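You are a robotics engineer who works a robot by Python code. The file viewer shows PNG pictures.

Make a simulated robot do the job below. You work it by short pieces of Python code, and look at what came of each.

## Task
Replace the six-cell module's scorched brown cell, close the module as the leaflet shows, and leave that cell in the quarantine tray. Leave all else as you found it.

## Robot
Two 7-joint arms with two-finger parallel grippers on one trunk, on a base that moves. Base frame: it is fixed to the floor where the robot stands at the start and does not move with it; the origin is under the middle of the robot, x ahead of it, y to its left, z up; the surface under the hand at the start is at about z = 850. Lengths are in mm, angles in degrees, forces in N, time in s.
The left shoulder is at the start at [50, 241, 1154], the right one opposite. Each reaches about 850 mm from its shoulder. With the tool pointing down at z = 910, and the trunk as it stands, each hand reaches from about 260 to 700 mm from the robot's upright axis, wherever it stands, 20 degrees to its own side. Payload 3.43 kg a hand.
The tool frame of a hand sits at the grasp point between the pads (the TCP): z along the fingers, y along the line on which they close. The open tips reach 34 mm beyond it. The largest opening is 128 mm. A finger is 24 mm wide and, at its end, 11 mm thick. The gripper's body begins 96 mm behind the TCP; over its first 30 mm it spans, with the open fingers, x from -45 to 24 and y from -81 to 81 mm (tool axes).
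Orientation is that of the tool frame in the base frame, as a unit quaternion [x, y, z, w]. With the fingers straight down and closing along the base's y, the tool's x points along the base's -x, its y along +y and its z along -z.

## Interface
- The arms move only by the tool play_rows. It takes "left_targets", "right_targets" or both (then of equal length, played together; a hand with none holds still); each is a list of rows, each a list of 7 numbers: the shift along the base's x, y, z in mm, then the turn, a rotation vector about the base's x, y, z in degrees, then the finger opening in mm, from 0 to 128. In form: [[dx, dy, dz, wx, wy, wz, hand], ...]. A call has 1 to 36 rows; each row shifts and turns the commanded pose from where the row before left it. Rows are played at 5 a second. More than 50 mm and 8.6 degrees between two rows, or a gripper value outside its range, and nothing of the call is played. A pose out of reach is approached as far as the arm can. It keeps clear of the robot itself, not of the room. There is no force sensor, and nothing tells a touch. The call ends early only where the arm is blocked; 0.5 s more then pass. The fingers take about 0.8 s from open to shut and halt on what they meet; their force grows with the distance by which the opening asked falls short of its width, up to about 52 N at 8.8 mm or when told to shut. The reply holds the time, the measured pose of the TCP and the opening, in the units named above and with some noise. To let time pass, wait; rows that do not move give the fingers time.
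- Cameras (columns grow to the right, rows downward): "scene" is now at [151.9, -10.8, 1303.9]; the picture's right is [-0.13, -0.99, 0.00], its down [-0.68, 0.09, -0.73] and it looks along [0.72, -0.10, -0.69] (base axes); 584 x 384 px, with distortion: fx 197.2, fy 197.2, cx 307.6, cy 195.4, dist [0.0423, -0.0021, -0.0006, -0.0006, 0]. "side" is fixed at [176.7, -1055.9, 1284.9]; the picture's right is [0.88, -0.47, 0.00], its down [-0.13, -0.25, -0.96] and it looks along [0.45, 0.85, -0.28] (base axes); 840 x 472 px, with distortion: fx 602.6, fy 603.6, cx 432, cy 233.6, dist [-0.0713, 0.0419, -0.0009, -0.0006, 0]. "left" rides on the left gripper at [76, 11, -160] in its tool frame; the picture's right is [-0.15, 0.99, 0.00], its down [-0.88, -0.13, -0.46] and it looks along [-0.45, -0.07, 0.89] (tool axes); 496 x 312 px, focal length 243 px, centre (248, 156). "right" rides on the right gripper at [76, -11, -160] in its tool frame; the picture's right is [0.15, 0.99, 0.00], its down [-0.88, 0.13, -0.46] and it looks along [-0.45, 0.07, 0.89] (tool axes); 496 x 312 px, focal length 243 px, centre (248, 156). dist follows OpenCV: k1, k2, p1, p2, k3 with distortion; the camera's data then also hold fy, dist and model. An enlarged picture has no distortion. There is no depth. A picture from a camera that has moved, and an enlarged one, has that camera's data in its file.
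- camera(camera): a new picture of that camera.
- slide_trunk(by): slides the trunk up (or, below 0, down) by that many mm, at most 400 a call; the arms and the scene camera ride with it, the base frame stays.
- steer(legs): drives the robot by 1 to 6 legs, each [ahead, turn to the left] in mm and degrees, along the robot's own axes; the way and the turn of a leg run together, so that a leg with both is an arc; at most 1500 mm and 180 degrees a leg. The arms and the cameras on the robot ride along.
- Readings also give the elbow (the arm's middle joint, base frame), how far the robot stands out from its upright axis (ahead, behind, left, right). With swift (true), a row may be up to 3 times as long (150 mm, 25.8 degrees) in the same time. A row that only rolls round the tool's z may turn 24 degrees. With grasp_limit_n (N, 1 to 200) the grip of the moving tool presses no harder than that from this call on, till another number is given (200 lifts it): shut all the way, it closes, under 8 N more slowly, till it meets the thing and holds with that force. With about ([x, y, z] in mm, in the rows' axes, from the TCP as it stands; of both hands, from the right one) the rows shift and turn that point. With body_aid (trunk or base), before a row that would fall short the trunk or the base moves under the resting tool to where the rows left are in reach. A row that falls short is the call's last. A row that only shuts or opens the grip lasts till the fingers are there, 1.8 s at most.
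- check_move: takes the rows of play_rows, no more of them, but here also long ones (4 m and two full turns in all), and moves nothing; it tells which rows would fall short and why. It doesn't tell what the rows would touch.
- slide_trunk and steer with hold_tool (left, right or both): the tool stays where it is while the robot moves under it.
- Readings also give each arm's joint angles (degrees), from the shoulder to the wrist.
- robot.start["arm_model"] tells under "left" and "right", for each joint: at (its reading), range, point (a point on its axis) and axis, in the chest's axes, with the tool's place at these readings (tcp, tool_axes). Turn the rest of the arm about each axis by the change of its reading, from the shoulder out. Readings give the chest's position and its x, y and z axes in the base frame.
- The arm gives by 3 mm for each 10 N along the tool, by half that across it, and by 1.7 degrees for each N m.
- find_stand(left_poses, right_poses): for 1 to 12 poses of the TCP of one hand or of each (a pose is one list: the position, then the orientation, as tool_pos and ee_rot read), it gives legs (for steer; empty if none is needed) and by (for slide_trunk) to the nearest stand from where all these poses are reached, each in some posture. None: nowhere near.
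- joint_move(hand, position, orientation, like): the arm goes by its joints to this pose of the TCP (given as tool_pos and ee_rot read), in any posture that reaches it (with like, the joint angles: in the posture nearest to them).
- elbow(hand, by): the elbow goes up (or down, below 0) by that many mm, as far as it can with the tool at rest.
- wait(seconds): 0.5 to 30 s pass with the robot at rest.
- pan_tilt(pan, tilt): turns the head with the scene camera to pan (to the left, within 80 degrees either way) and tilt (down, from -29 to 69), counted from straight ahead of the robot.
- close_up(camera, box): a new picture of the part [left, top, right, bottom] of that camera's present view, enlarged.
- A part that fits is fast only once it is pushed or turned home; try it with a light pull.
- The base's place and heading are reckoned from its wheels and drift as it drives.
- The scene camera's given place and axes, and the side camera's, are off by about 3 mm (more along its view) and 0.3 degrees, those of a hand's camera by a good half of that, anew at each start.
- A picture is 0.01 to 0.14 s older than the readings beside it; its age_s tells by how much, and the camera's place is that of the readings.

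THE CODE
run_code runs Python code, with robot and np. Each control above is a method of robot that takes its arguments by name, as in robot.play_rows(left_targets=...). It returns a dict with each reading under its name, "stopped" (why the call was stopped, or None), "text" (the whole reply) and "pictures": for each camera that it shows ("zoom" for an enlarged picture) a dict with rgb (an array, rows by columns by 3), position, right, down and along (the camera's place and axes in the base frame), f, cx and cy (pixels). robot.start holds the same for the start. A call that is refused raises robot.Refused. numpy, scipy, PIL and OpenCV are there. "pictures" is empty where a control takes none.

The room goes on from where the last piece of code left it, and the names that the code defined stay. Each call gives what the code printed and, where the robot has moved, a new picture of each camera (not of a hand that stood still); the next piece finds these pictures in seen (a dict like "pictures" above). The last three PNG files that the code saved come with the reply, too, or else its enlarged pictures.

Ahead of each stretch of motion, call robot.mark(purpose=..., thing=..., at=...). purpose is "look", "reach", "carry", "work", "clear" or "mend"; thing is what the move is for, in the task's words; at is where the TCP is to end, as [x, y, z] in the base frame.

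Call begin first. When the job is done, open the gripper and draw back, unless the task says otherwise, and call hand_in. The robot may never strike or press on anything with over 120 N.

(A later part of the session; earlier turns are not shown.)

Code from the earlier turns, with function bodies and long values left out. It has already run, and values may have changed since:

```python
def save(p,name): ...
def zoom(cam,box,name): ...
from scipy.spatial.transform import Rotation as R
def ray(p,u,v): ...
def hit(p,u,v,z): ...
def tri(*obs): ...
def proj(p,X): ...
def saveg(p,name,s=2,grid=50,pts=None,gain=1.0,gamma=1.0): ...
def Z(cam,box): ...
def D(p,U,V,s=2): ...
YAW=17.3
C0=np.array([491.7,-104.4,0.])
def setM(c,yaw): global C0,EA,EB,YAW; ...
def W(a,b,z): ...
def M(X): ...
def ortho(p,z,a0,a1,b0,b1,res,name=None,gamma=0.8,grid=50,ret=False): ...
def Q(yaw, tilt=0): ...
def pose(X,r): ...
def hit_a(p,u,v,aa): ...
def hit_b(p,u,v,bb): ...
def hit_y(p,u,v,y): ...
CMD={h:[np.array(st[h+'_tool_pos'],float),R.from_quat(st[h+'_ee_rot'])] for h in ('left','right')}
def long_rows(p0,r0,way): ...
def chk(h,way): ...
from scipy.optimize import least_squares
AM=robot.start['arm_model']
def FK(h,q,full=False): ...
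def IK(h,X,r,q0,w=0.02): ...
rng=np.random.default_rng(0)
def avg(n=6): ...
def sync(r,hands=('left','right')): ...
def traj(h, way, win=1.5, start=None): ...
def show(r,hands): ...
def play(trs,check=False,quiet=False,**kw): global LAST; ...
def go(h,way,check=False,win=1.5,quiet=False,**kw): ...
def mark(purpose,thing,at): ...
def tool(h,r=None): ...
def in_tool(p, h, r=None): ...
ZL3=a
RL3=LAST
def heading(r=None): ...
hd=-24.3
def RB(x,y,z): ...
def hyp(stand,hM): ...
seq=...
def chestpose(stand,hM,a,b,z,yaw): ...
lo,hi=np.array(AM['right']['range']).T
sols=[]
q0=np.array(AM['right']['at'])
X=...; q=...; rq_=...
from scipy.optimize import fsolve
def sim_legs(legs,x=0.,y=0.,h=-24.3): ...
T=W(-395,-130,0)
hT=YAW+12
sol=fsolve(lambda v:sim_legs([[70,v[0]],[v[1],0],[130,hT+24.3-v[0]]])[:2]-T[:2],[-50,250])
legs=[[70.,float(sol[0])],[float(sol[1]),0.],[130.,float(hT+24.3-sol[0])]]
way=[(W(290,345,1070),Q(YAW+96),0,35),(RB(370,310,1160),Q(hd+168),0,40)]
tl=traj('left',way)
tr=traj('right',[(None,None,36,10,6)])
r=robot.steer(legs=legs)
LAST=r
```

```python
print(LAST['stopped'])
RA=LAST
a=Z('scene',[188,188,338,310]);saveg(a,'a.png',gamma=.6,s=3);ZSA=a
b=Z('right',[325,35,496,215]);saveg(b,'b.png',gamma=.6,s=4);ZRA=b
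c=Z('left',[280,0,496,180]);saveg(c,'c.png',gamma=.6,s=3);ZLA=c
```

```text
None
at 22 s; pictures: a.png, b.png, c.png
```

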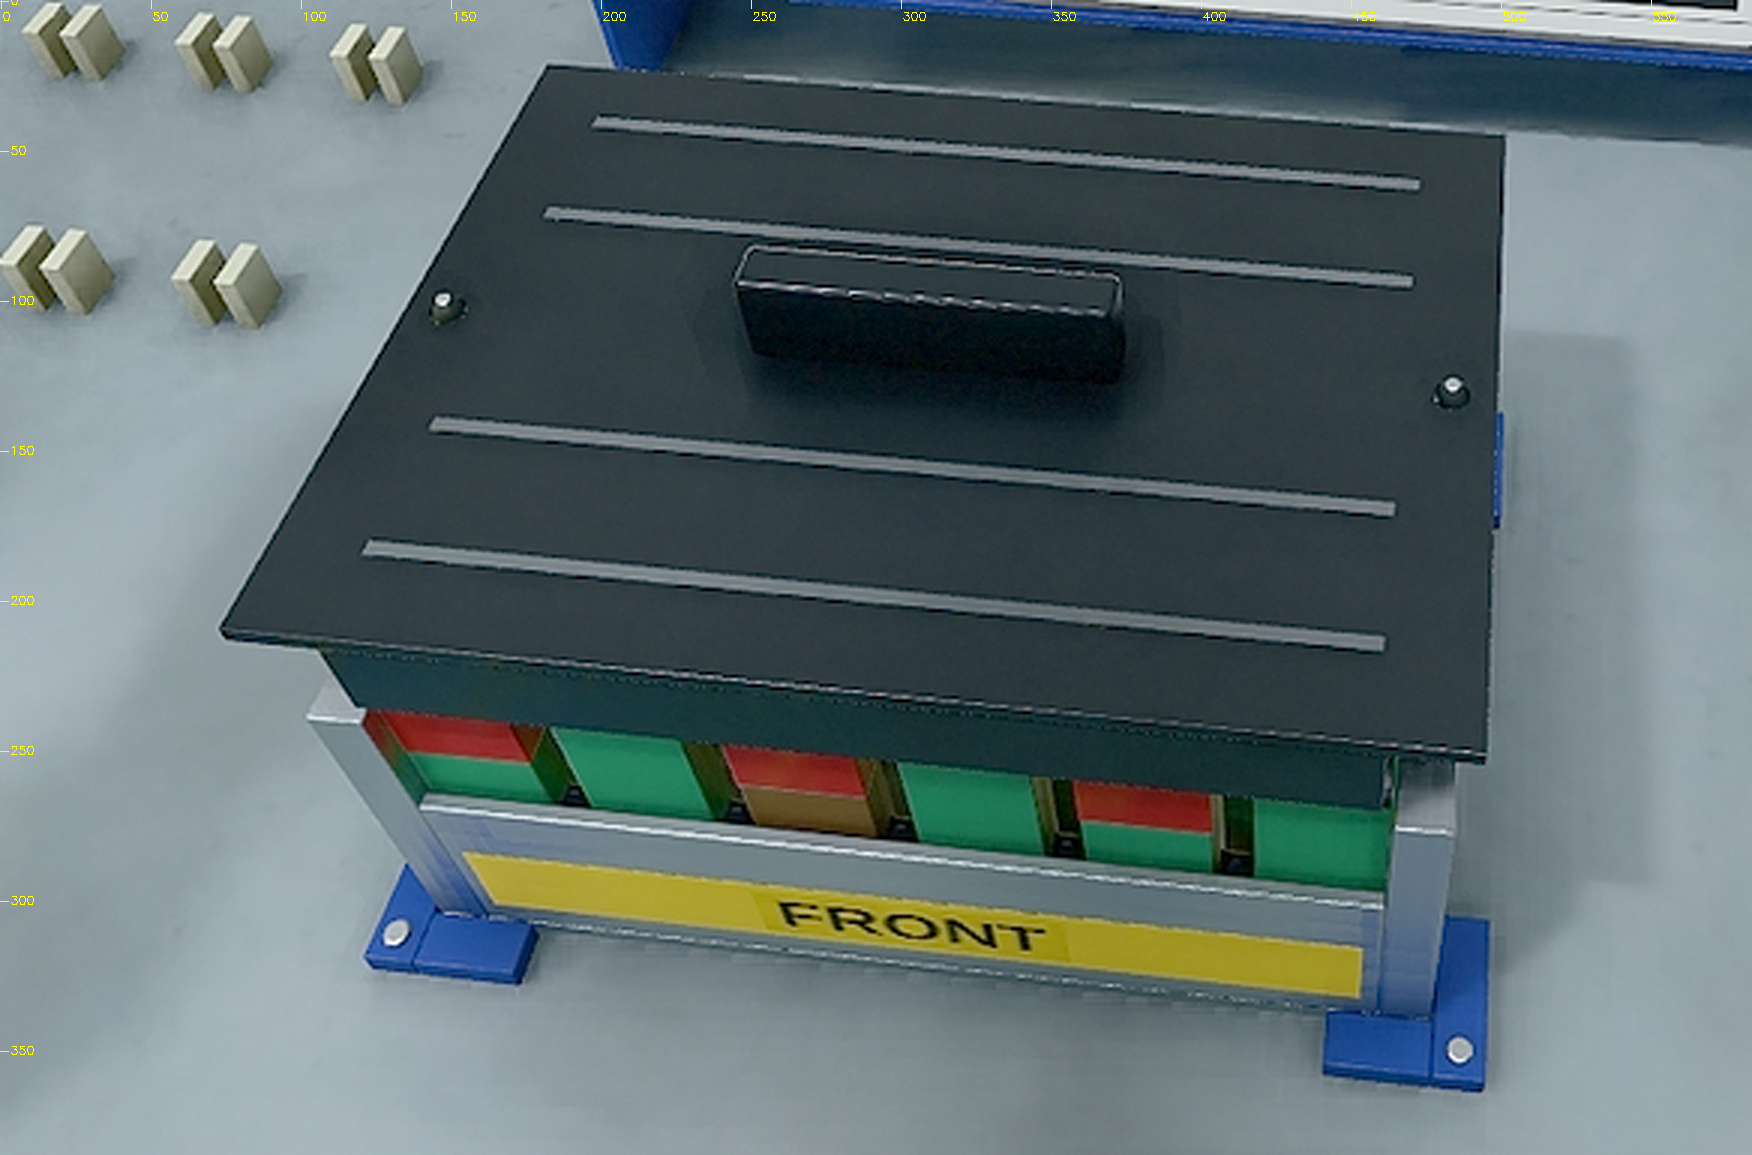

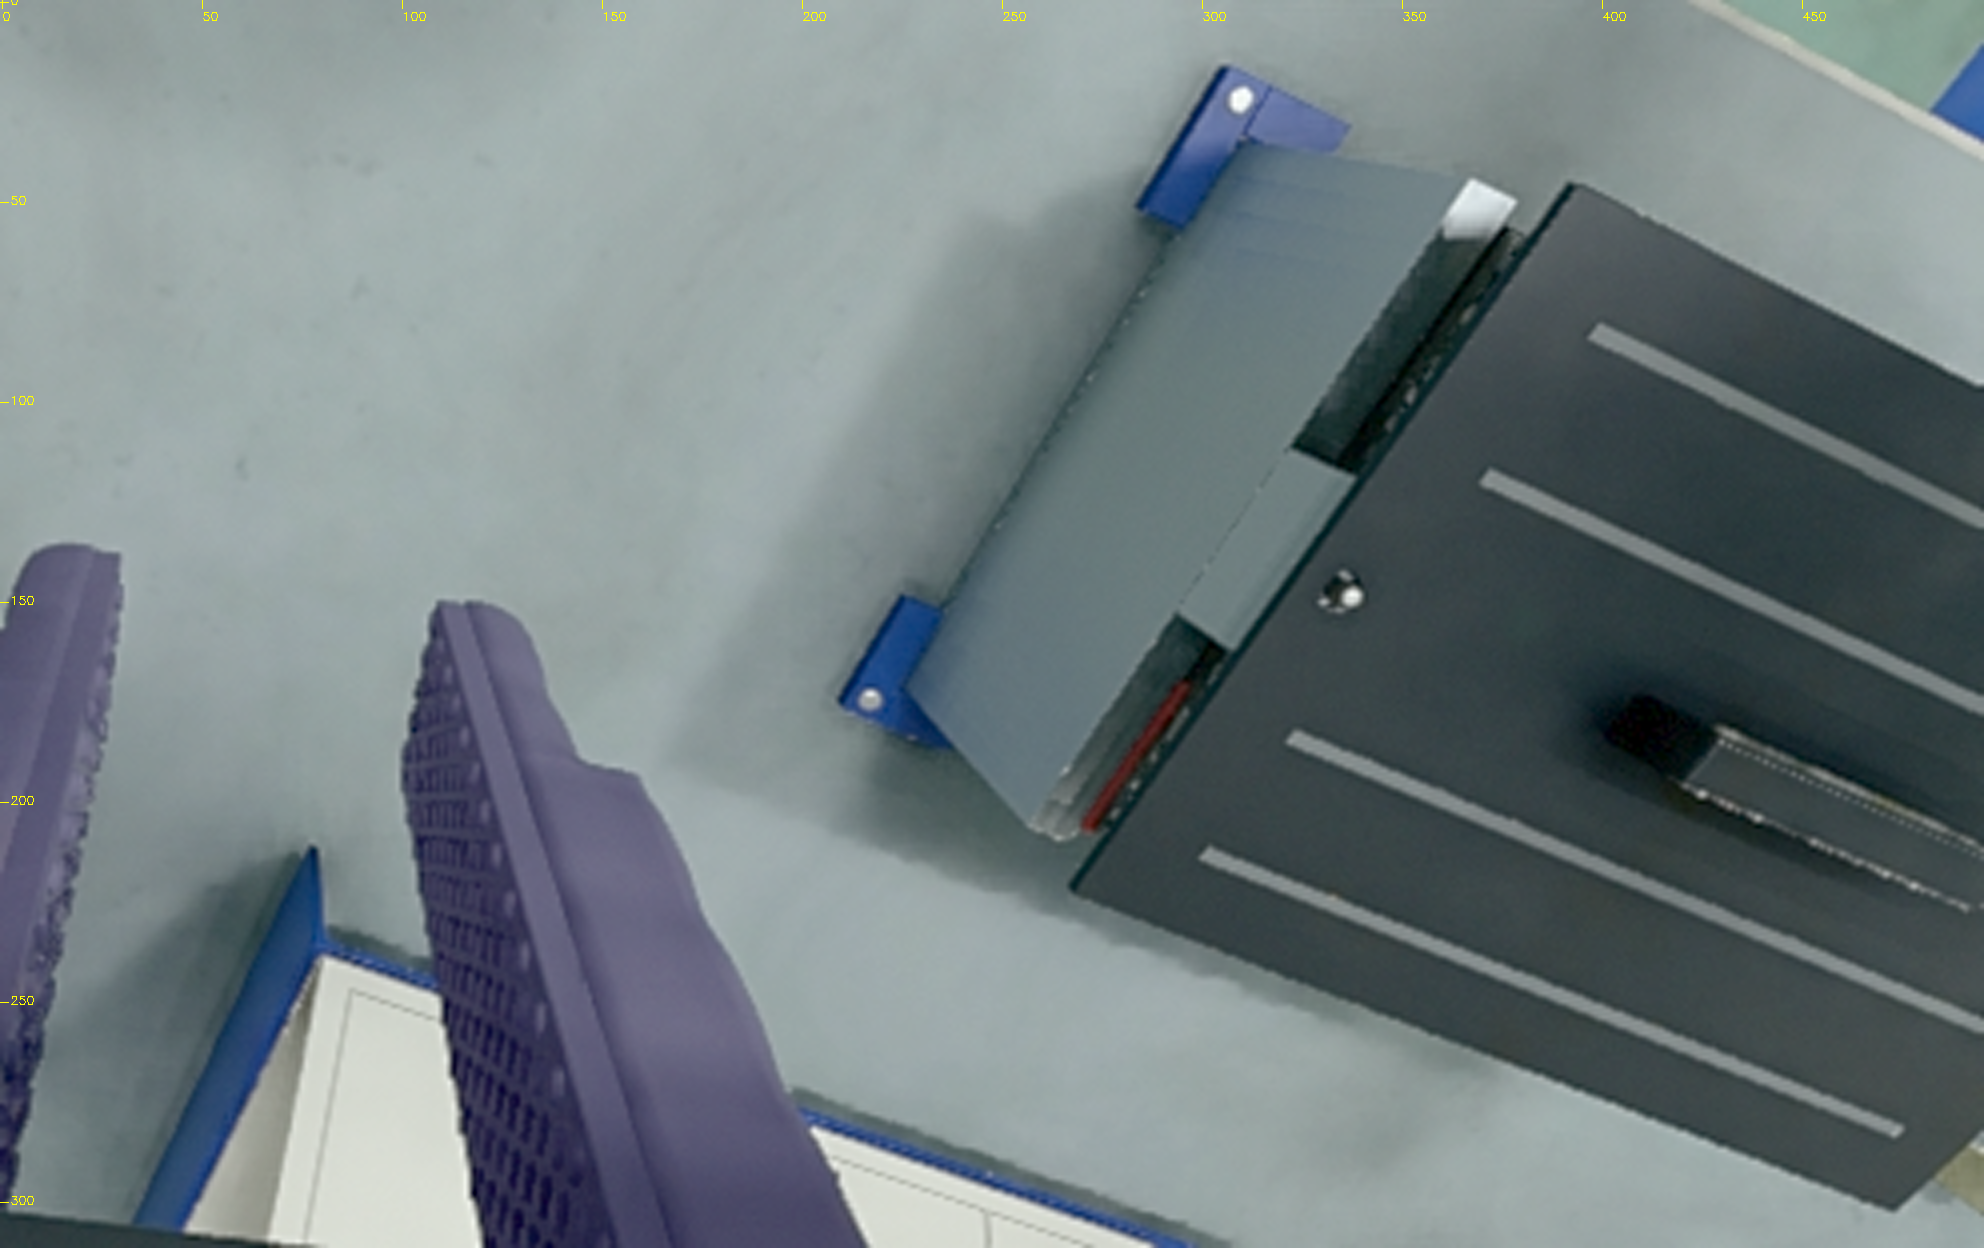

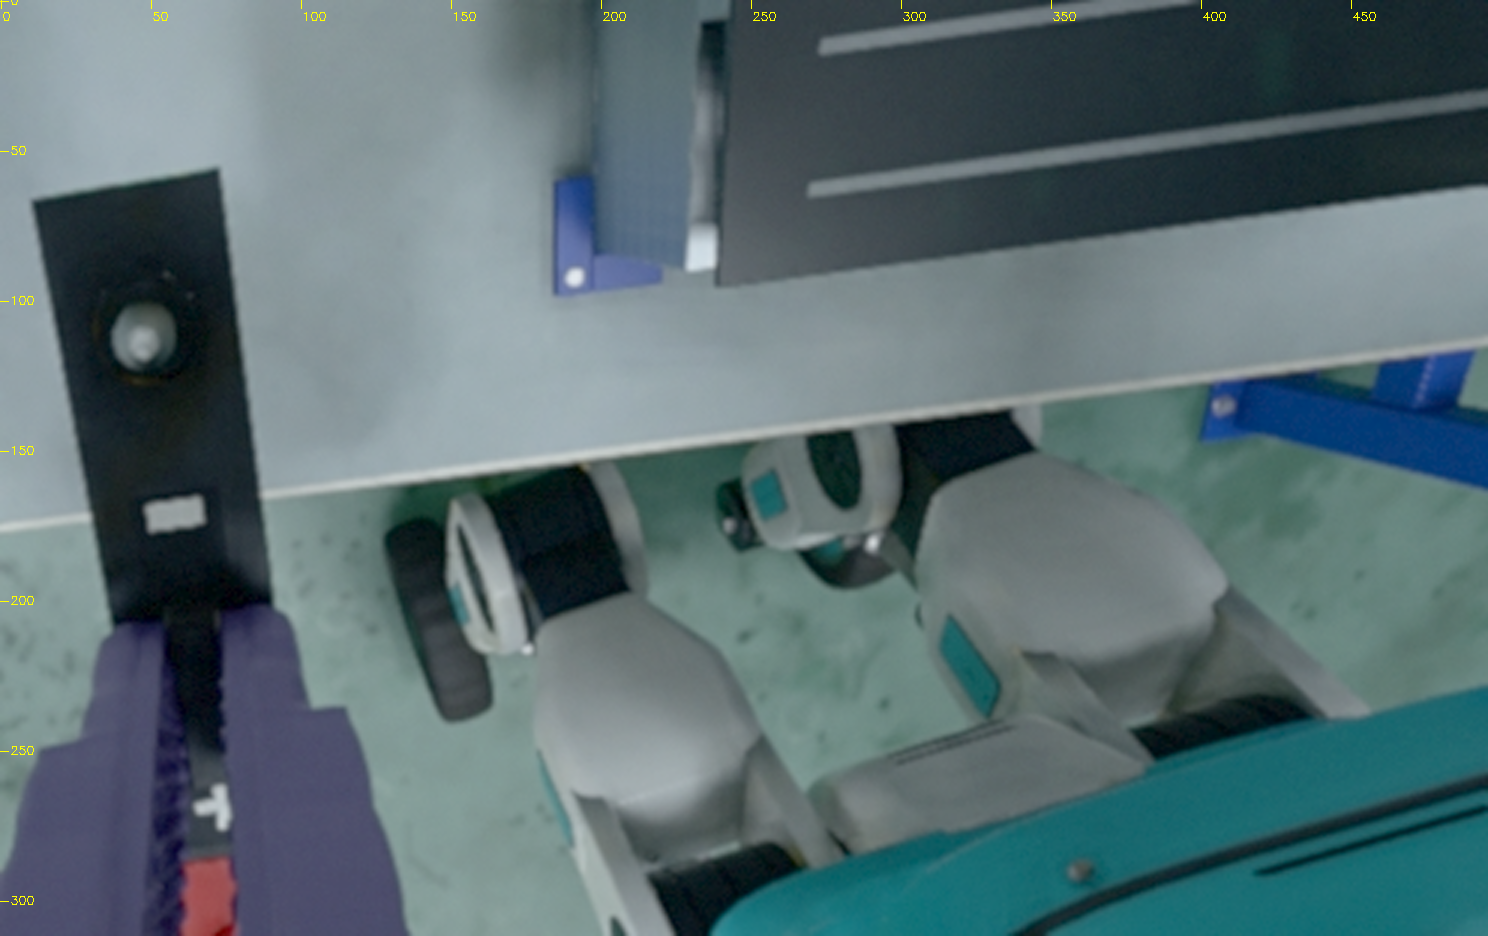

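```python
MOD={'lidFL':(-78,118.5,982),'lidFR':(-78,-118.5,982),'lidBR':(78,-118.5,982),'lidBL':(78,118.5,982),'pinL':(0,109.6,987),'pinR':(0,-109.6,987),
'scrFL':(-84.8,122.8,859.5),'scrFR':(-84.8,-122.8,859.5),'scrBR':(84.8,-122.8,859.5),'scrBL':(84.8,122.8,859.5)}
oS={'lidFL':(219,627),'lidFR':(1488,753),'lidBR':(1505,135),'lidBL':(547,65),'pinL':(442,299),'pinR':(1453,384),'scrFL':(396,932),'scrFR':(1459,1049)}
oR={'lidFR':(1578,185),'lidBR':(1078,891),'lidBL':(1895,1211),'pinR':(1352,596),'scrFR':(1241,99),'scrBR':(870,699)}
oL={'lidFL':(719,286),'scrFL':(574,277)}
def fitM(obs,model=MOD,free_z=True,verbose=True):
    def f(v):
        c,s=np.cos(np.radians(v[2])),np.sin(np.radians(v[2]));res=[]
        for p,o,sc in obs:
            for k,(U,V) in o.items():
                m=model[k] if isinstance(k,str) else k
                X=np.array([v[0]+m[0]*c-m[1]*s,v[1]+m[0]*s+m[1]*c,m[2]+(v[3] if free_z else 0)])
                oo,d=ray(*D(p,U,V,sc));w=X-oo;res+=list(w-d*(w@d))
        return np.array(res)
    s=least_squares(f,[C0[0],C0[1],YAW,0])
    if verbose: print('fit',s.x,'inM',M([s.x[0],s.x[1],0])[:2],'res',np.linalg.norm(s.fun.reshape(-1,3),axis=1))
    return s.x
fitM([(ZSA,oS,3)]);fitM([(ZRA,oR,4)]);fitM([(ZLA,oL,3)],free_z=False)
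v=fitM([(ZSA,oS,3),(ZRA,oR,4),(ZLA,oL,3)])
for k in oR: 
    if k in oS: print(k,tri(D(ZSA,*oS[k],3),D(ZRA,*oR[k],4)))
for k in oL: print(k,tri(D(ZSA,*oS[k],3),D(ZLA,*oL[k],3)))
```

```text
fit [ 497.61 -117.33   16.26    2.09] inM [  1.8 -14.1] res [0.66 0.94 0.4  0.09 0.84 0.36 0.12 0.96]
fit [ 500.89 -116.28   16.01    2.41] inM [  5.24 -14.08] res [0.79 0.59 0.32 0.6  0.89 0.55]
fit [ 508.02 -102.03   21.01    0.  ] inM [16.29 -2.59] res [0.42 0.42]
fit [ 499.88 -114.86   16.11   -0.97] inM [  4.7  -12.42] res [1.79 3.15 1.94 0.46 1.12 1.73 2.05 1.65 0.69 1.95 1.99 0.7  1.13 1.39 2.79 2.32]
lidFR (array([ 457.49, -252.8 ,  983.12]), array([1.07, 1.07]))
lidBR (array([ 608.76, -208.01,  982.53]), array([1.02, 1.02]))
lidBL (array([542.68,  22.37, 980.83]), array([0.87, 0.87]))
pinR (array([ 530.61, -221.18,  986.45]), array([0.97, 0.97]))
scrFR (array([ 451.62, -257.09,  860.13]), array([0.97, 0.97]))
lidFL (array([391.66, -20.39, 978.72]), array([0.62, 0.62]))
scrFL (array([384.14, -19.09, 854.35]), array([1., 1.]))
at 22 s; pictures: none, as the robot has not moved
```

```python
setM((499.7,-116.0),16.1)
def chest(r=None):
    r=r or LAST;return np.array(r['chest position'],float),R.from_matrix(np.array(r['chest axes']).T)
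cp,cR=chest();print(M(cp),cR.as_euler('xyz',degrees=True))
Xt=W(0,0,1085);rt=Q(YAW-90)
q,e=IK('right',cR.inv().apply(Xt-cp),cR.inv()*rt,np.array([117,13,-92,91,-64,93,2.]),w=0.005);print(q,e)
mark('reach','lid',W(0,0,1020))
r=robot.joint_move(hand='right',position=[float(v) for v in Xt],orientation=[float(v) for v in rt.as_quat()],like=[float(v) for v in q]);LAST=r
CMD['right']=[Xt,rt];show(r,['right']);print(r['text'])
b=Z('right',[120,10,380,215]);saveg(b,'b.png',gamma=.6,s=4,pts=[W(*m) for m in MOD.values()]);ZRB=b;RB_=LAST
```

```text
[-394.46 -128.34 1155.8 ] [-0.02  0.03 29.81]
[116.38   6.39 -92.39  83.02 -64.08  93.74   0.64] 0.00012069399919817138
Traceback (most recent call last):
  File "code32", line 9, in <module>
    r=robot.joint_move(hand='right',position=[float(v) for v in Xt],orientation=[float(v) for v in rt.as_quat()],like=[float(v) for v in q]);LAST=r
Refused: it found no way there; nothing moved
at 22 s; pictures: scene, side
```

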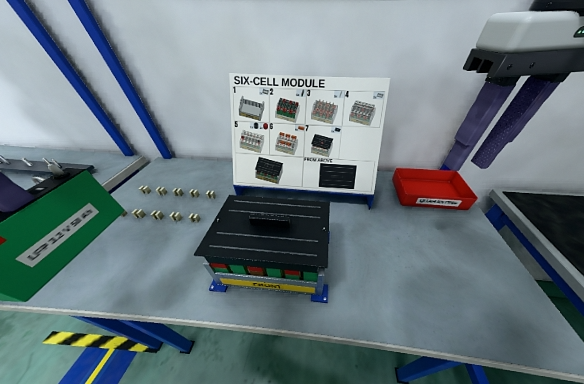

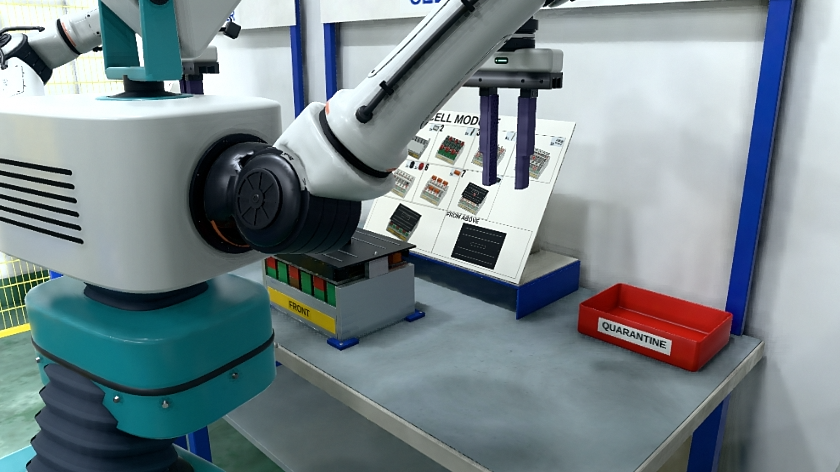

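```python
qc=np.array(RA['right_joint angles'])
cands=[]
for (aa,bb,zz,yy) in [(0,0,1085,-90),(0,0,1110,-90),(0,-60,1100,-90),(0,-60,1100,-45),(0,-120,1110,-60),(0,-200,1120,-45),(0,-280,1130,-30)]:
    for j1 in (117,130,105):
        Xt=W(aa,bb,zz);rt=Q(YAW+yy)
        q,e=IK('right',cR.inv().apply(Xt-cp),cR.inv()*rt,np.array([j1,13,-92-(j1-117)*1.2,91,-64+(j1-117),93,2.]),w=0.005)
        path=np.array([FK('right',qc+(q-qc)*t)[0] for t in np.linspace(0,1,21)])
        d=path[-1]-path[0];d/=np.linalg.norm(d);dev=np.linalg.norm((path-path[0])-np.outer((path-path[0])@d,d),axis=1).max()
        sink=min(path[0,2],path[-1,2])-path[:,2].min()
        print((aa,bb,zz,yy),np.round(q),round(e,1),'dev',round(dev),'sink',round(sink))
        cands.append((Xt,rt,q,e,dev,sink))
```

```text
(0, 0, 1085, -90) [116.   6. -92.  83. -64.  94.   1.] 0.0 dev 102 sink 23
(0, 0, 1085, -90) [ 126.    5. -104.   83.  -54.   86.   -4.] 0.0 dev 87 sink 7
(0, 0, 1085, -90) [108.   6. -81.  83. -73. 102.   4.] 0.0 dev 116 sink 41
(0, 0, 1110, -90) [118.   6. -91.  80. -62.  96.  -1.] 0.0 dev 94 sink 37
(0, 0, 1110, -90) [ 127.    5. -103.   80.  -52.   89.   -6.] 0.0 dev 81 sink 22
(0, 0, 1110, -90) [110.   5. -80.  80. -72. 104.   3.] 0.0 dev 107 sink 53
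(0, -60, 1100, -90) [118.  17. -91.  93. -63.  95.   1.] 0.0 dev 81 sink 24
(0, -60, 1100, -90) [ 129.   16. -104.   93.  -53.   87.   -4.] 0.0 dev 68 sink 10
(0, -60, 1100, -90) [109.  16. -80.  93. -71. 104.   5.] 0.0 dev 94 sink 39
(0, -60, 1100, -45) [114.  17. -86.  93. -66.  99. -42.] 0.0 dev 87 sink 31
(0, -60, 1100, -45) [123.  17. -97.  93. -58.  91. -46.] 0.0 dev 75 sink 18
(0, -60, 1100, -45) [106.  16. -76.  93. -73. 107. -39.] 0.0 dev 99 sink 44
(0, -120, 1110, -60) [116.  28. -86. 102. -63. 100. -29.] 0.0 dev 75 sink 30
(0, -120, 1110, -60) [127.  27. -99. 102. -56.  92. -34.] 0.0 dev 65 sink 18
(0, -120, 1110, -60) [107.  26. -74. 102. -70. 109. -25.] 0.0 dev 87 sink 41
(0, -200, 1120, -45) [116.  42. -82. 110. -62. 106. -48.] 0.0 dev 86 sink 32
(0, -200, 1120, -45) [128.  42. -97. 110. -57.  98. -52.] 0.0 dev 79 sink 25
(0, -200, 1120, -45) [105.  39. -68. 110. -67. 114. -43.] 0.0 dev 94 sink 39
(0, -280, 1130, -30) [116.  55. -78. 114. -61. 112. -70.] 0.0 dev 126 sink 34
(0, -280, 1130, -30) [130.  56. -96. 114. -58. 105. -74.] 0.0 dev 124 sink 32
(0, -280, 1130, -30) [111.  55. -72. 114. -63. 115. -68.] 0.0 dev 127 sink 35
at 22 s; pictures: none, as the robot has not moved
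```

```python
mark('reach','lid',W(0,0,1020))
for Xt,rt,q,e,dev,sink in cands[1:]:
    if sink>42: continue
    try:
        r=robot.joint_move(hand='right',position=[float(v) for v in Xt],orientation=[float(v) for v in rt.as_quat()],like=[float(v) for v in q])
    except robot.Refused as ex:
        print(M(Xt),np.round(q),ex);continue
    LAST=r;CMD['right']=[Xt,rt];show(r,['right']);print(r['text']);break
```

```text
[   0.    0. 1085.] [ 126.    5. -104.   83.  -54.   86.   -4.] it found no way there; nothing moved
[   0.    0. 1085.] [108.   6. -81.  83. -73. 102.   4.] it found no way there; nothing moved
[   0.    0. 1110.] [118.   6. -91.  80. -62.  96.  -1.] it found no way there; nothing moved
[   0.    0. 1110.] [ 127.    5. -103.   80.  -52.   89.   -6.] it found no way there; nothing moved
[  -0.  -60. 1100.] [118.  17. -91.  93. -63.  95.   1.] it found no way there; nothing moved
[  -0.  -60. 1100.] [ 129.   16. -104.   93.  -53.   87.   -4.] it found no way there; nothing moved
[  -0.  -60. 1100.] [109.  16. -80.  93. -71. 104.   5.] it found no way there; nothing moved
[  -0.  -60. 1100.] [114.  17. -86.  93. -66.  99. -42.] it found no way there; nothing moved
[  -0.  -60. 1100.] [123.  17. -97.  93. -58.  91. -46.] it found no way there; nothing moved
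[   0. -120. 1110.] [116.  28. -86. 102. -63. 100. -29.] it found no way there; nothing moved
[   0. -120. 1110.] [127.  27. -99. 102. -56.  92. -34.] it found no way there; nothing moved
[   0. -120. 1110.] [107.  26. -74. 102. -70. 109. -25.] it found no way there; nothing moved
t 26.7 right M [   0.64 -199.71 1120.1 ] err(a,b,z) [0.64 0.29 0.1 ] rot(a,b,z) [-0.02 -0.26 -0.39] w 35.8 q [113.  41. -79. 110. -64. 108. -46.] trunk 1156.6 stopped None
clock: 26.7
left_tool_pos: [321.3, 99.0, 1160.3]
left_ee_rot: [0.988, 0.154, 0.002, 0.001]
left_width: 7.4
left_joint angles: [136.8, 60.4, -102.1, 104.8, -59.6, 111.4, 35.9]
left_elbow: [54.1, 169.7, 1277.9]
right_tool_pos: [555.7, -307.7, 1120.1]
right_ee_rot: [0.253, 0.968, 0.001, 0.002]
right_width: 35.8
right_joint angles: [113.4, 41.1, -79.3, 109.8, -63.6, 107.5, -46.5]
right_elbow: [607.8, -586.9, 1259.2]
trunk travel left (down, up): [-326.0, 75.0]
robot x, y, heading: [154.0, -354.9, 29.7]
stands out: [465.0, 280.0, 568.0, 493.0]
chest position: [156.5, -351.1, 1156.6]
chest axes: [[0.8676, 0.4973, -0.0005], [-0.4973, 0.8676, -0.0003], [0.0003, 0.0006, 1.0]]
head pan, tilt: [-7.5, 43.3]
at 27 s; pictures: scene, right, side
```

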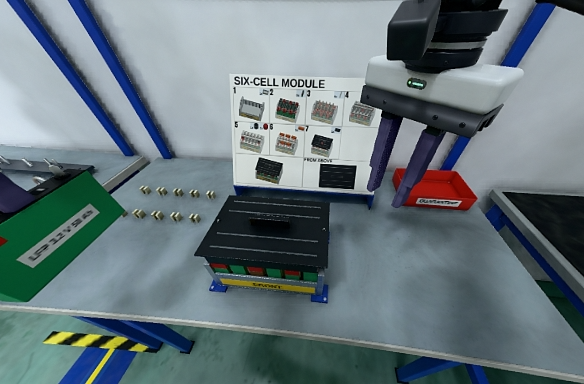

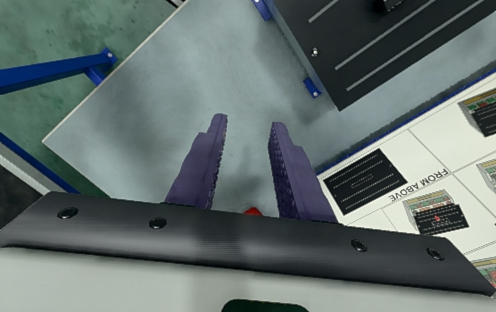

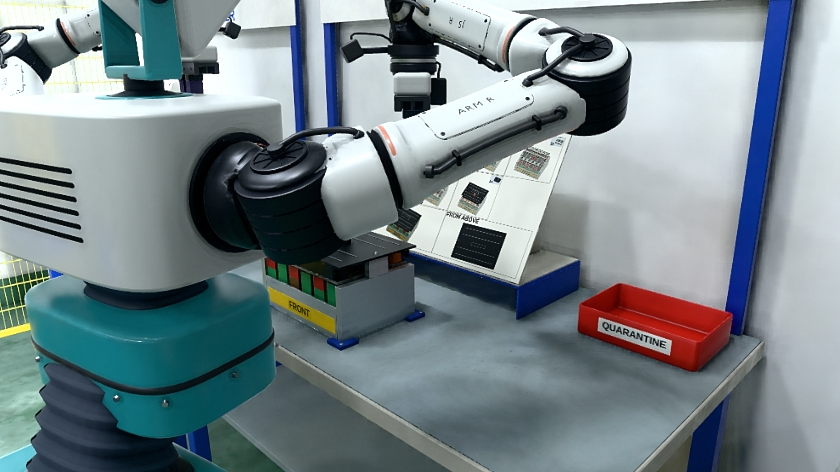

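```python
way=[(W(0,-25,1075),Q(YAW-90),36,45),(W(0,0,1055),None,36,25)]
go('right',way,check=True)
mark('reach','lid',W(0,0,1020))
go('right',way)
b=Z('right',[100,0,400,220]);saveg(b,'b.png',gamma=.6,s=4,pts=[W(*m) for m in MOD.values()]);ZRB=b;RB_=LAST
```

```text
9 rows; every row is in reach
t 29.5 right M [  -0.02    1.36 1054.1 ] err(a,b,z) [-0.02  1.36 -0.9 ] rot(a,b,z) [-0.02 -0.16 -0.16] w 35.8 q [114.   7. -94.  86. -67.  91.   2.] trunk 1156.1 stopped None
at 30 s; pictures: scene, right, side, b.png
```

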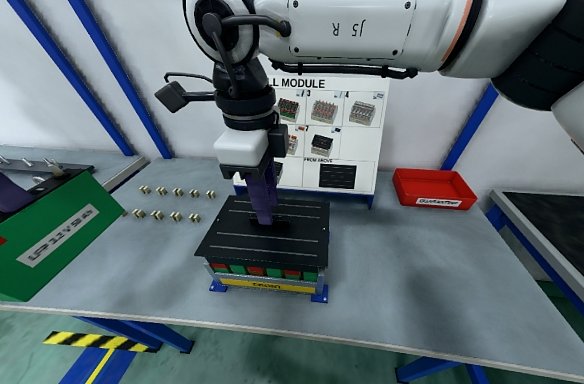

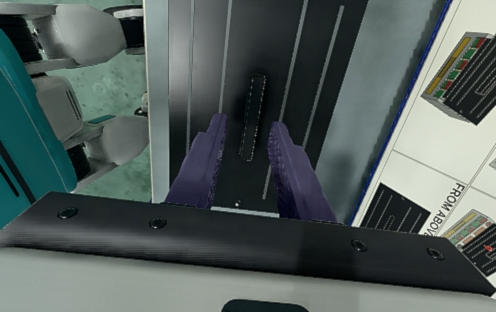

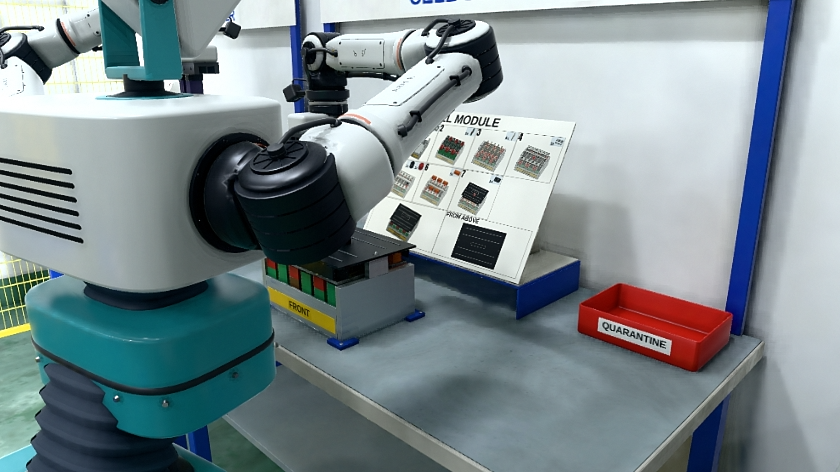

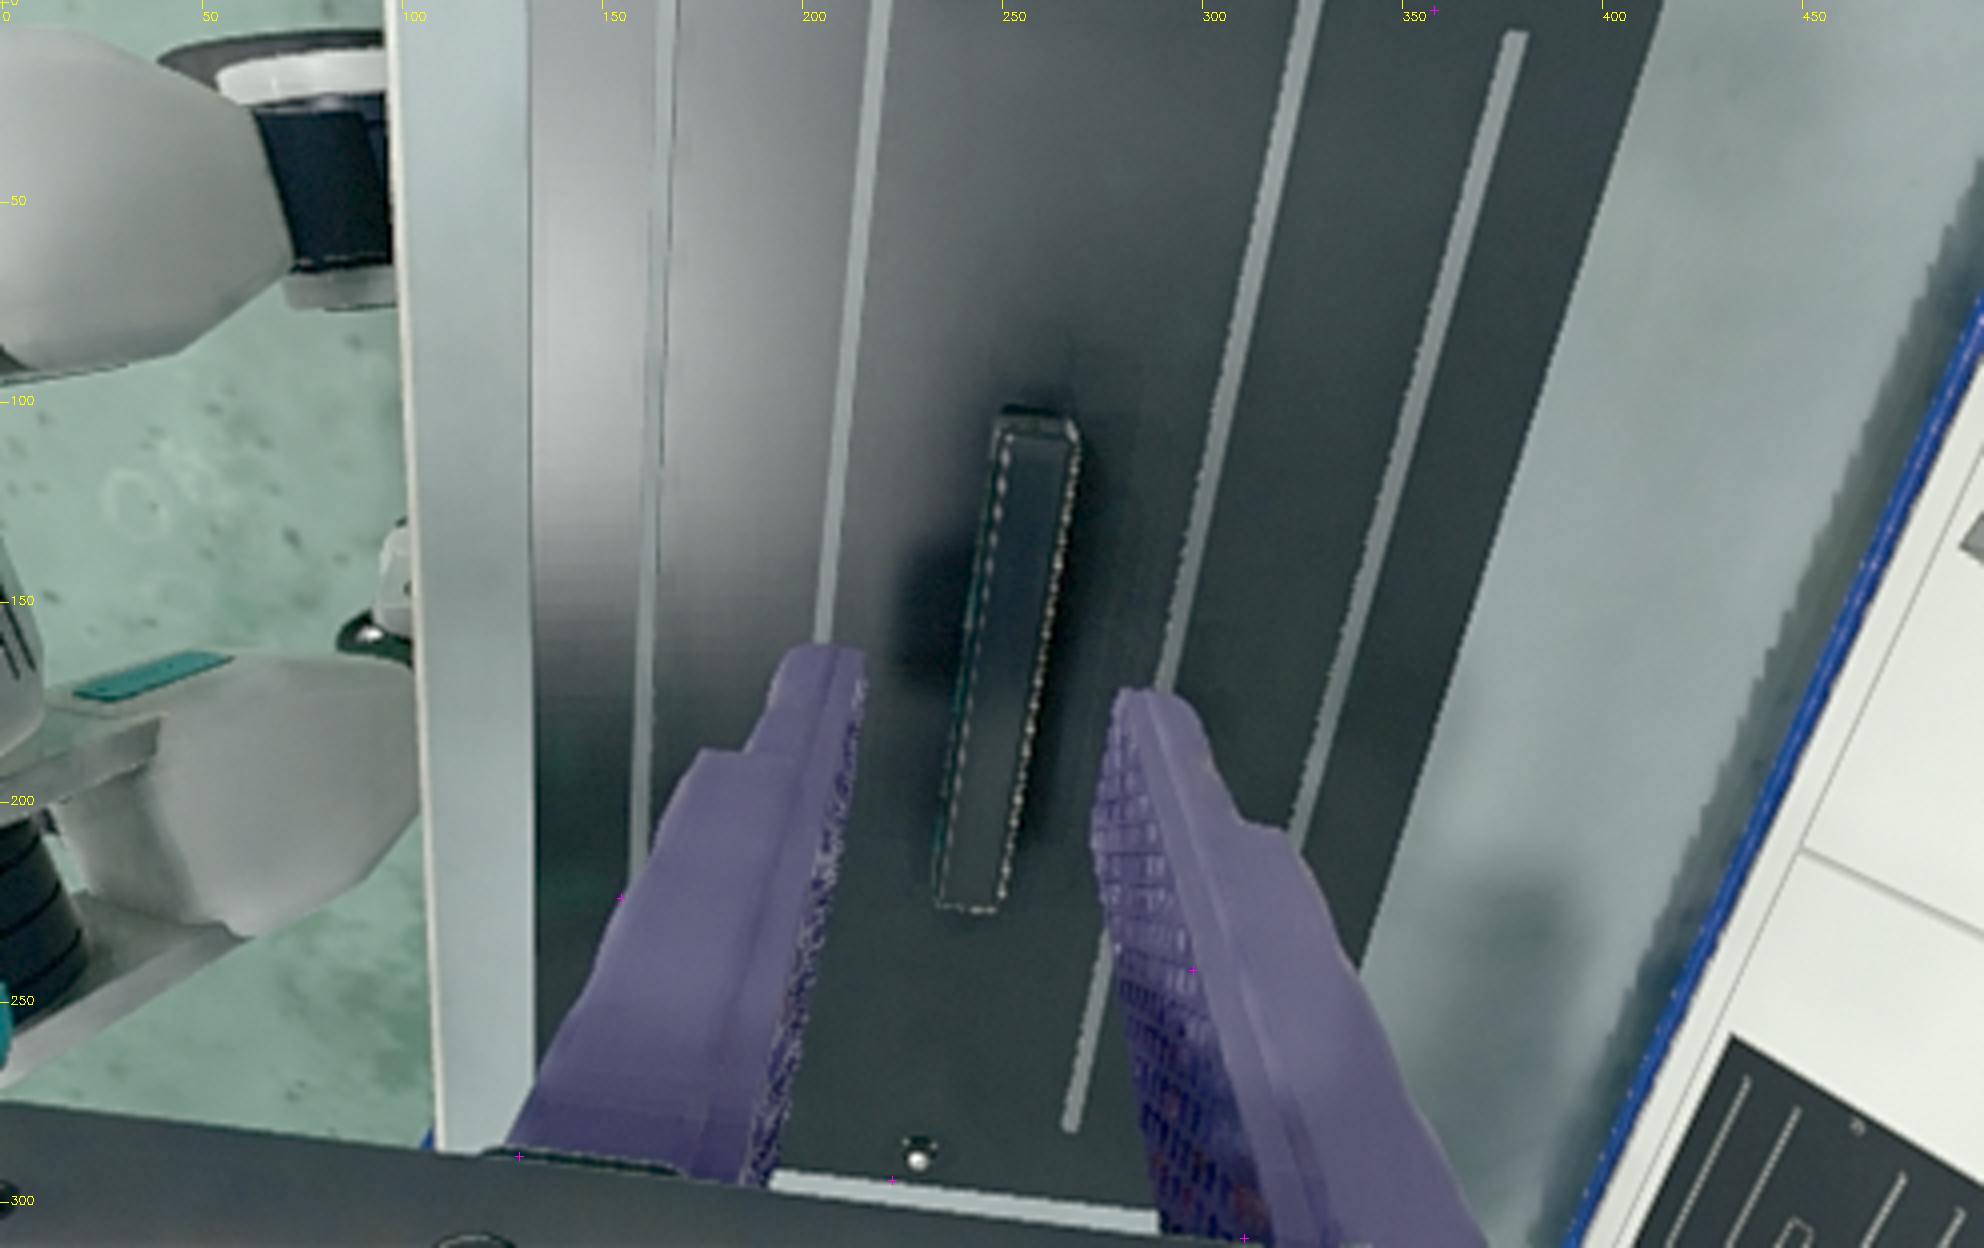

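```python
at=in_tool(ZRB,'right',RB_);print(at['position'])
print('tips',hit(*D(at,865,650,4),34),hit(*D(at,1119,688,4),34),'far corner',hit(*D(at,1091,830,4),34))
for dz in (0,-2,-4):
    print(dz,'pinR',M(hit(*D(ZRB,918,1160,4),987+dz)),'edges',[M(hit(*D(ZRB,u,v,4),982+dz))[:2] for u,v in [(527,10),(536,1080),(1662,5),(1362,970),(780,1170),(1155,1211)]])
    print('   handle',[M(hit(*D(ZRB,u,v,4),1006+dz))[:2] for u,v in [(1003,433),(1080,440),(1003,913),(936,905)]])
a=Z('scene',[215,185,315,255]);saveg(a,'a.png',gamma=.5,s=3,pts=[W(*m) for m in MOD.values()]+[tool('right')[0]+tool('right')[1].apply([x,y,34]) for x in (-12,12) for y in(-29,-18)]);ZSB=a
```

```text
[  75.48   -8.45 -159.85]
tips [ 12.42 -16.4   34.  ] [12.19 21.21 34.  ] far corner [-11.07  21.35  34.  ]
0 pinR [   4.75 -103.56  987.  ] edges [array([-75.39,  88.27]), array([-74.52, -98.37]), array([ 84.47, 112.27]), array([ 85.18, -48.94]), array([ -23.52, -114.34]), array([  57.27, -113.92])]
   handle [array([-0.49, 44.5 ]), array([10.74, 45.15]), array([ 11.49, -33.72]), array([ -0.07, -33.82])]
-2 pinR [   4.87 -105.15  985.  ] edges [array([-75.97,  88.37]), array([-75.09, -99.89]), array([ 85.27, 112.57]), array([ 85.99, -50.03]), array([ -23.65, -115.99]), array([  57.84, -115.56])]
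   handle [array([-0.41, 44.19]), array([10.93, 44.84]), array([ 11.68, -34.78]), array([  0.01, -34.89])]
-4 pinR [   4.99 -106.75  983.  ] edges [array([-76.54,  88.47]), array([ -75.66, -101.4 ]), array([ 86.08, 112.88]), array([ 86.8 , -51.11]), array([ -23.78, -117.64]), array([  58.41, -117.21])]
   handle [array([-0.33, 43.88]), array([11.11, 44.54]), array([ 11.88, -35.84]), array([  0.09, -35.95])]
at 30 s; pictures: a.png
```

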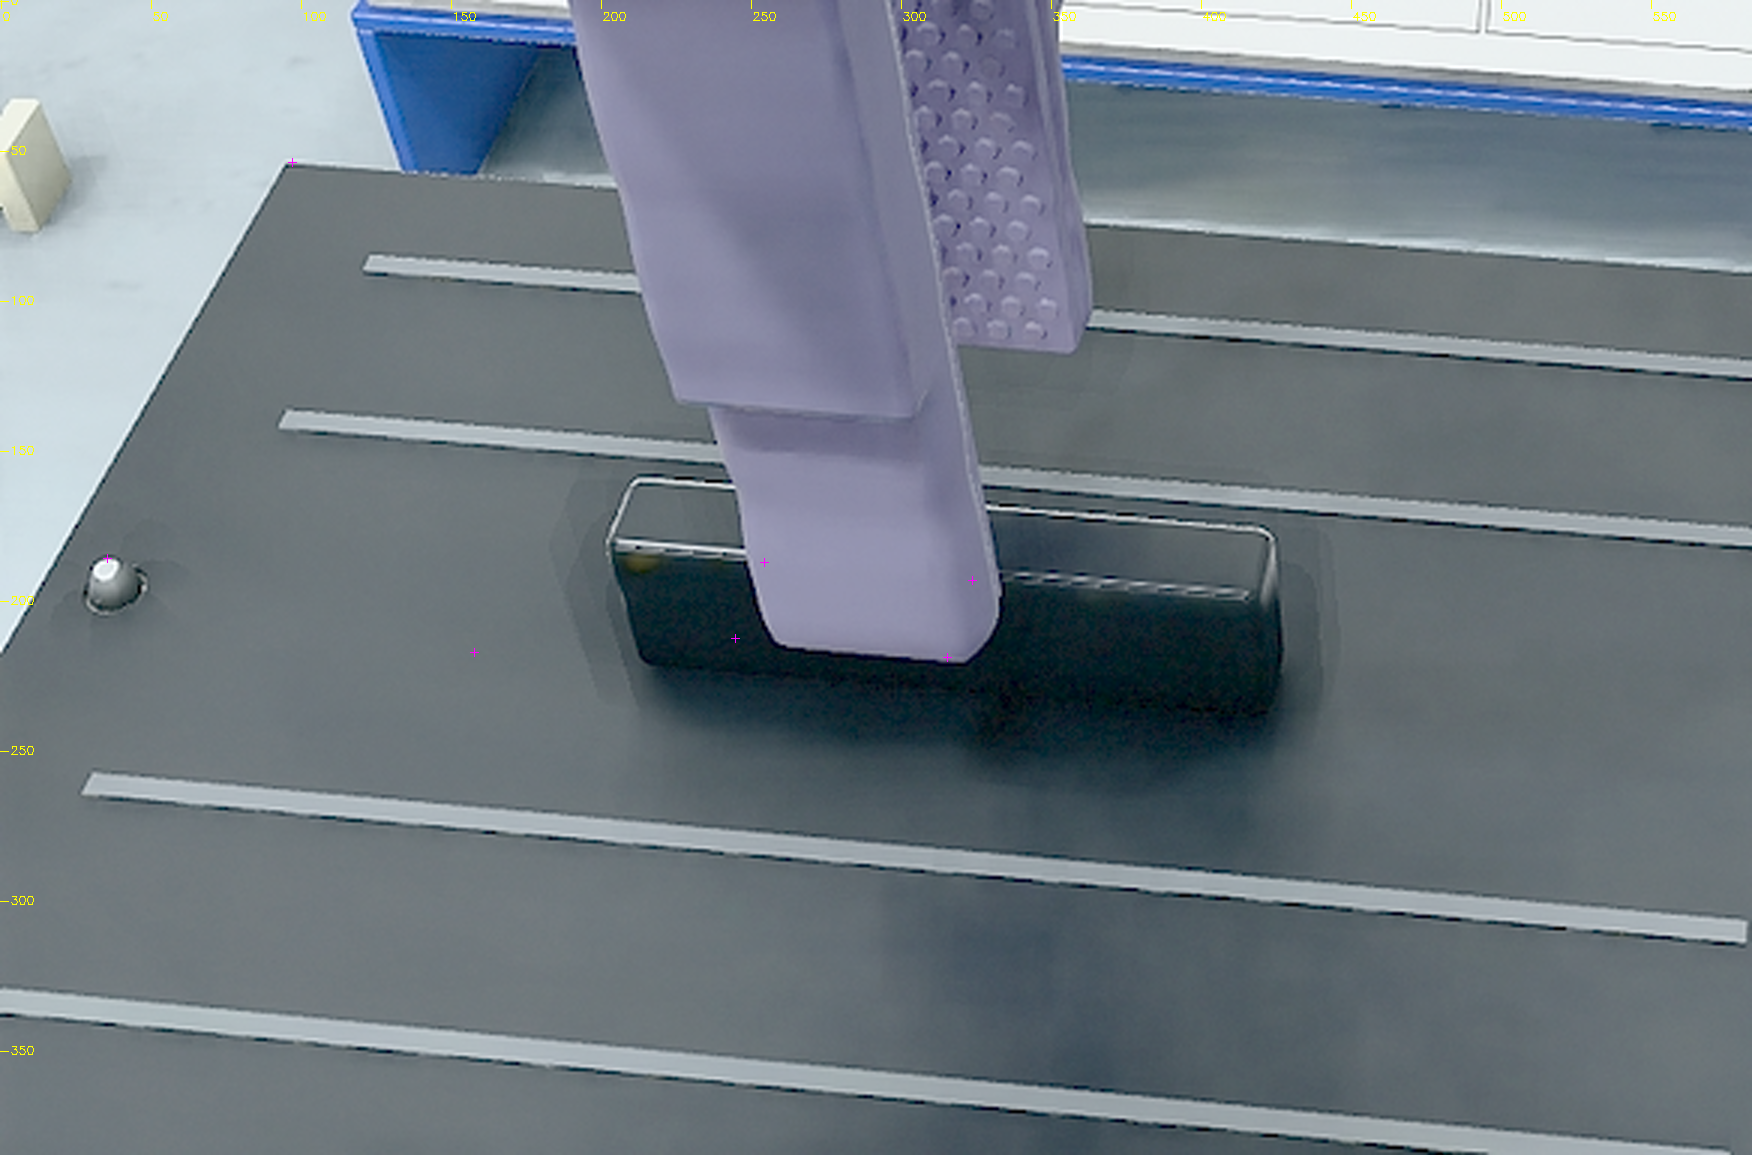

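```python
np.set_printoptions(precision=3,suppress=True,linewidth=160)
for nm,p,h,r in [('start',robot.start['pictures']['right'],'right',robot.start),('A',ZRA,'right',RA),('B',ZRB,'right',RB_),('seen',seen['right'],'right',RB_),
                 ('startL',robot.start['pictures']['left'],'left',robot.start),('L3',ZL3,'left',RL3),('LA',ZLA,'left',RA)]:
    q=in_tool(p,h,r);print(nm,q['position'],q['along'],q['right'],p['f'],p['cx'],p['cy'])
np.set_printoptions(precision=2,suppress=True,linewidth=160)
```

```text
start [  75.5  -10.7 -158.7] [-0.453  0.066  0.889] [0.147 0.989 0.001] 243.1 248.0 156.0
A [  74.704  -11.749 -160.339] [-0.447  0.067  0.892] [0.148 0.989 0.   ] 421.4 66.1 209.7
B [  75.485   -8.448 -159.854] [-0.453  0.067  0.889] [0.147 0.989 0.001] 344.8 245.2 221.2
seen [  75.485   -8.448 -159.854] [-0.453  0.067  0.889] [0.147 0.989 0.001] 243.1 248.0 156.0
startL [  74.198   10.03  -159.072] [-0.454 -0.065  0.889] [-0.146  0.989 -0.002] 243.1 248.0 156.0
L3 [  75.653   10.769 -160.433] [-0.45  -0.068  0.89 ] [-0.146  0.989  0.002] 399.3 244.7 215.1
LA [  77.11     9.959 -160.195] [-0.454 -0.067  0.889] [-0.146  0.989 -0.   ] 421.4 66.1 270.4
at 30 s; pictures: none, as the robot has not moved
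```

```python
import time
for i in range(8):
    time.sleep(0.06)
    r=robot.camera(camera='right');p=r['pictures']['right'];print(M(p['position']),np.array(p['along'])*100,p['age_s'],r['taken'])
print(r['text'])
print(M(CMD['right'][0]+CMD['right'][1].apply([75.4,-10.6,-159.6])))
```

```text
[  -8.71   76.93 1213.9 ] [ 19.12 -41.67 -88.87] 0.049 
[  -8.71   76.93 1213.9 ] [ 19.12 -41.67 -88.87] 0.049 
[  -8.71   76.93 1213.9 ] [ 19.12 -41.67 -88.87] 0.049 
[  -8.71   76.93 1213.9 ] [ 19.12 -41.67 -88.87] 0.049 
[  -8.71   76.93 1213.9 ] [ 19.12 -41.67 -88.87] 0.049 
[  -8.71   76.93 1213.9 ] [ 19.12 -41.67 -88.87] 0.049 
[  -8.71   76.93 1213.9 ] [ 19.12 -41.67 -88.87] 0.049 
[  -8.71   76.93 1213.9 ] [ 19.12 -41.67 -88.87] 0.049 
taken
[ -10.6   75.4 1214.6]
at 30 s; pictures: none, as the robot has not moved
```

```python
setM(W(3.0,4.8,0),16.35)
RY=Q(YAW-90)
def shut(h,g=0,**kw): return go(h,[(None,None,g,10,1)],win=0,**kw)
mark('reach','lid',W(0,0,1024))
go('right',[(W(0,0,1044),RY,32,20),(W(0,0,1024),RY,28,12)],win=1)
shut('right');LIDG=LAST
b=Z('right',[100,0,400,220]);saveg(b,'b.png',gamma=.6,s=3,pts=[W(*m) for m in MOD.values()]);ZRC=b;RC_=LAST
a=Z('scene',[188,188,338,310]);saveg(a,'a.png',gamma=.6,s=3);ZSC=a
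```

```text
t 30.6 right M [  -0.16   -1.77 1023.2 ] err(a,b,z) [-0.16 -1.77 -0.8 ] rot(a,b,z) [-0.39  0.14 -0.09] w 28.6 q [111.   6. -97.  86. -68.  88.   2.] trunk 1156.7 stopped None
t 31.6 right M [  -1.84   -0.76 1023.7 ] err(a,b,z) [-1.84 -0.76 -0.3 ] rot(a,b,z) [0.02 0.16 0.16] w 11.3 q [111.   6. -97.  86. -68.  87.   2.] trunk 1156.7 stopped None
at 32 s; pictures: scene, right, side, b.png, a.png
```

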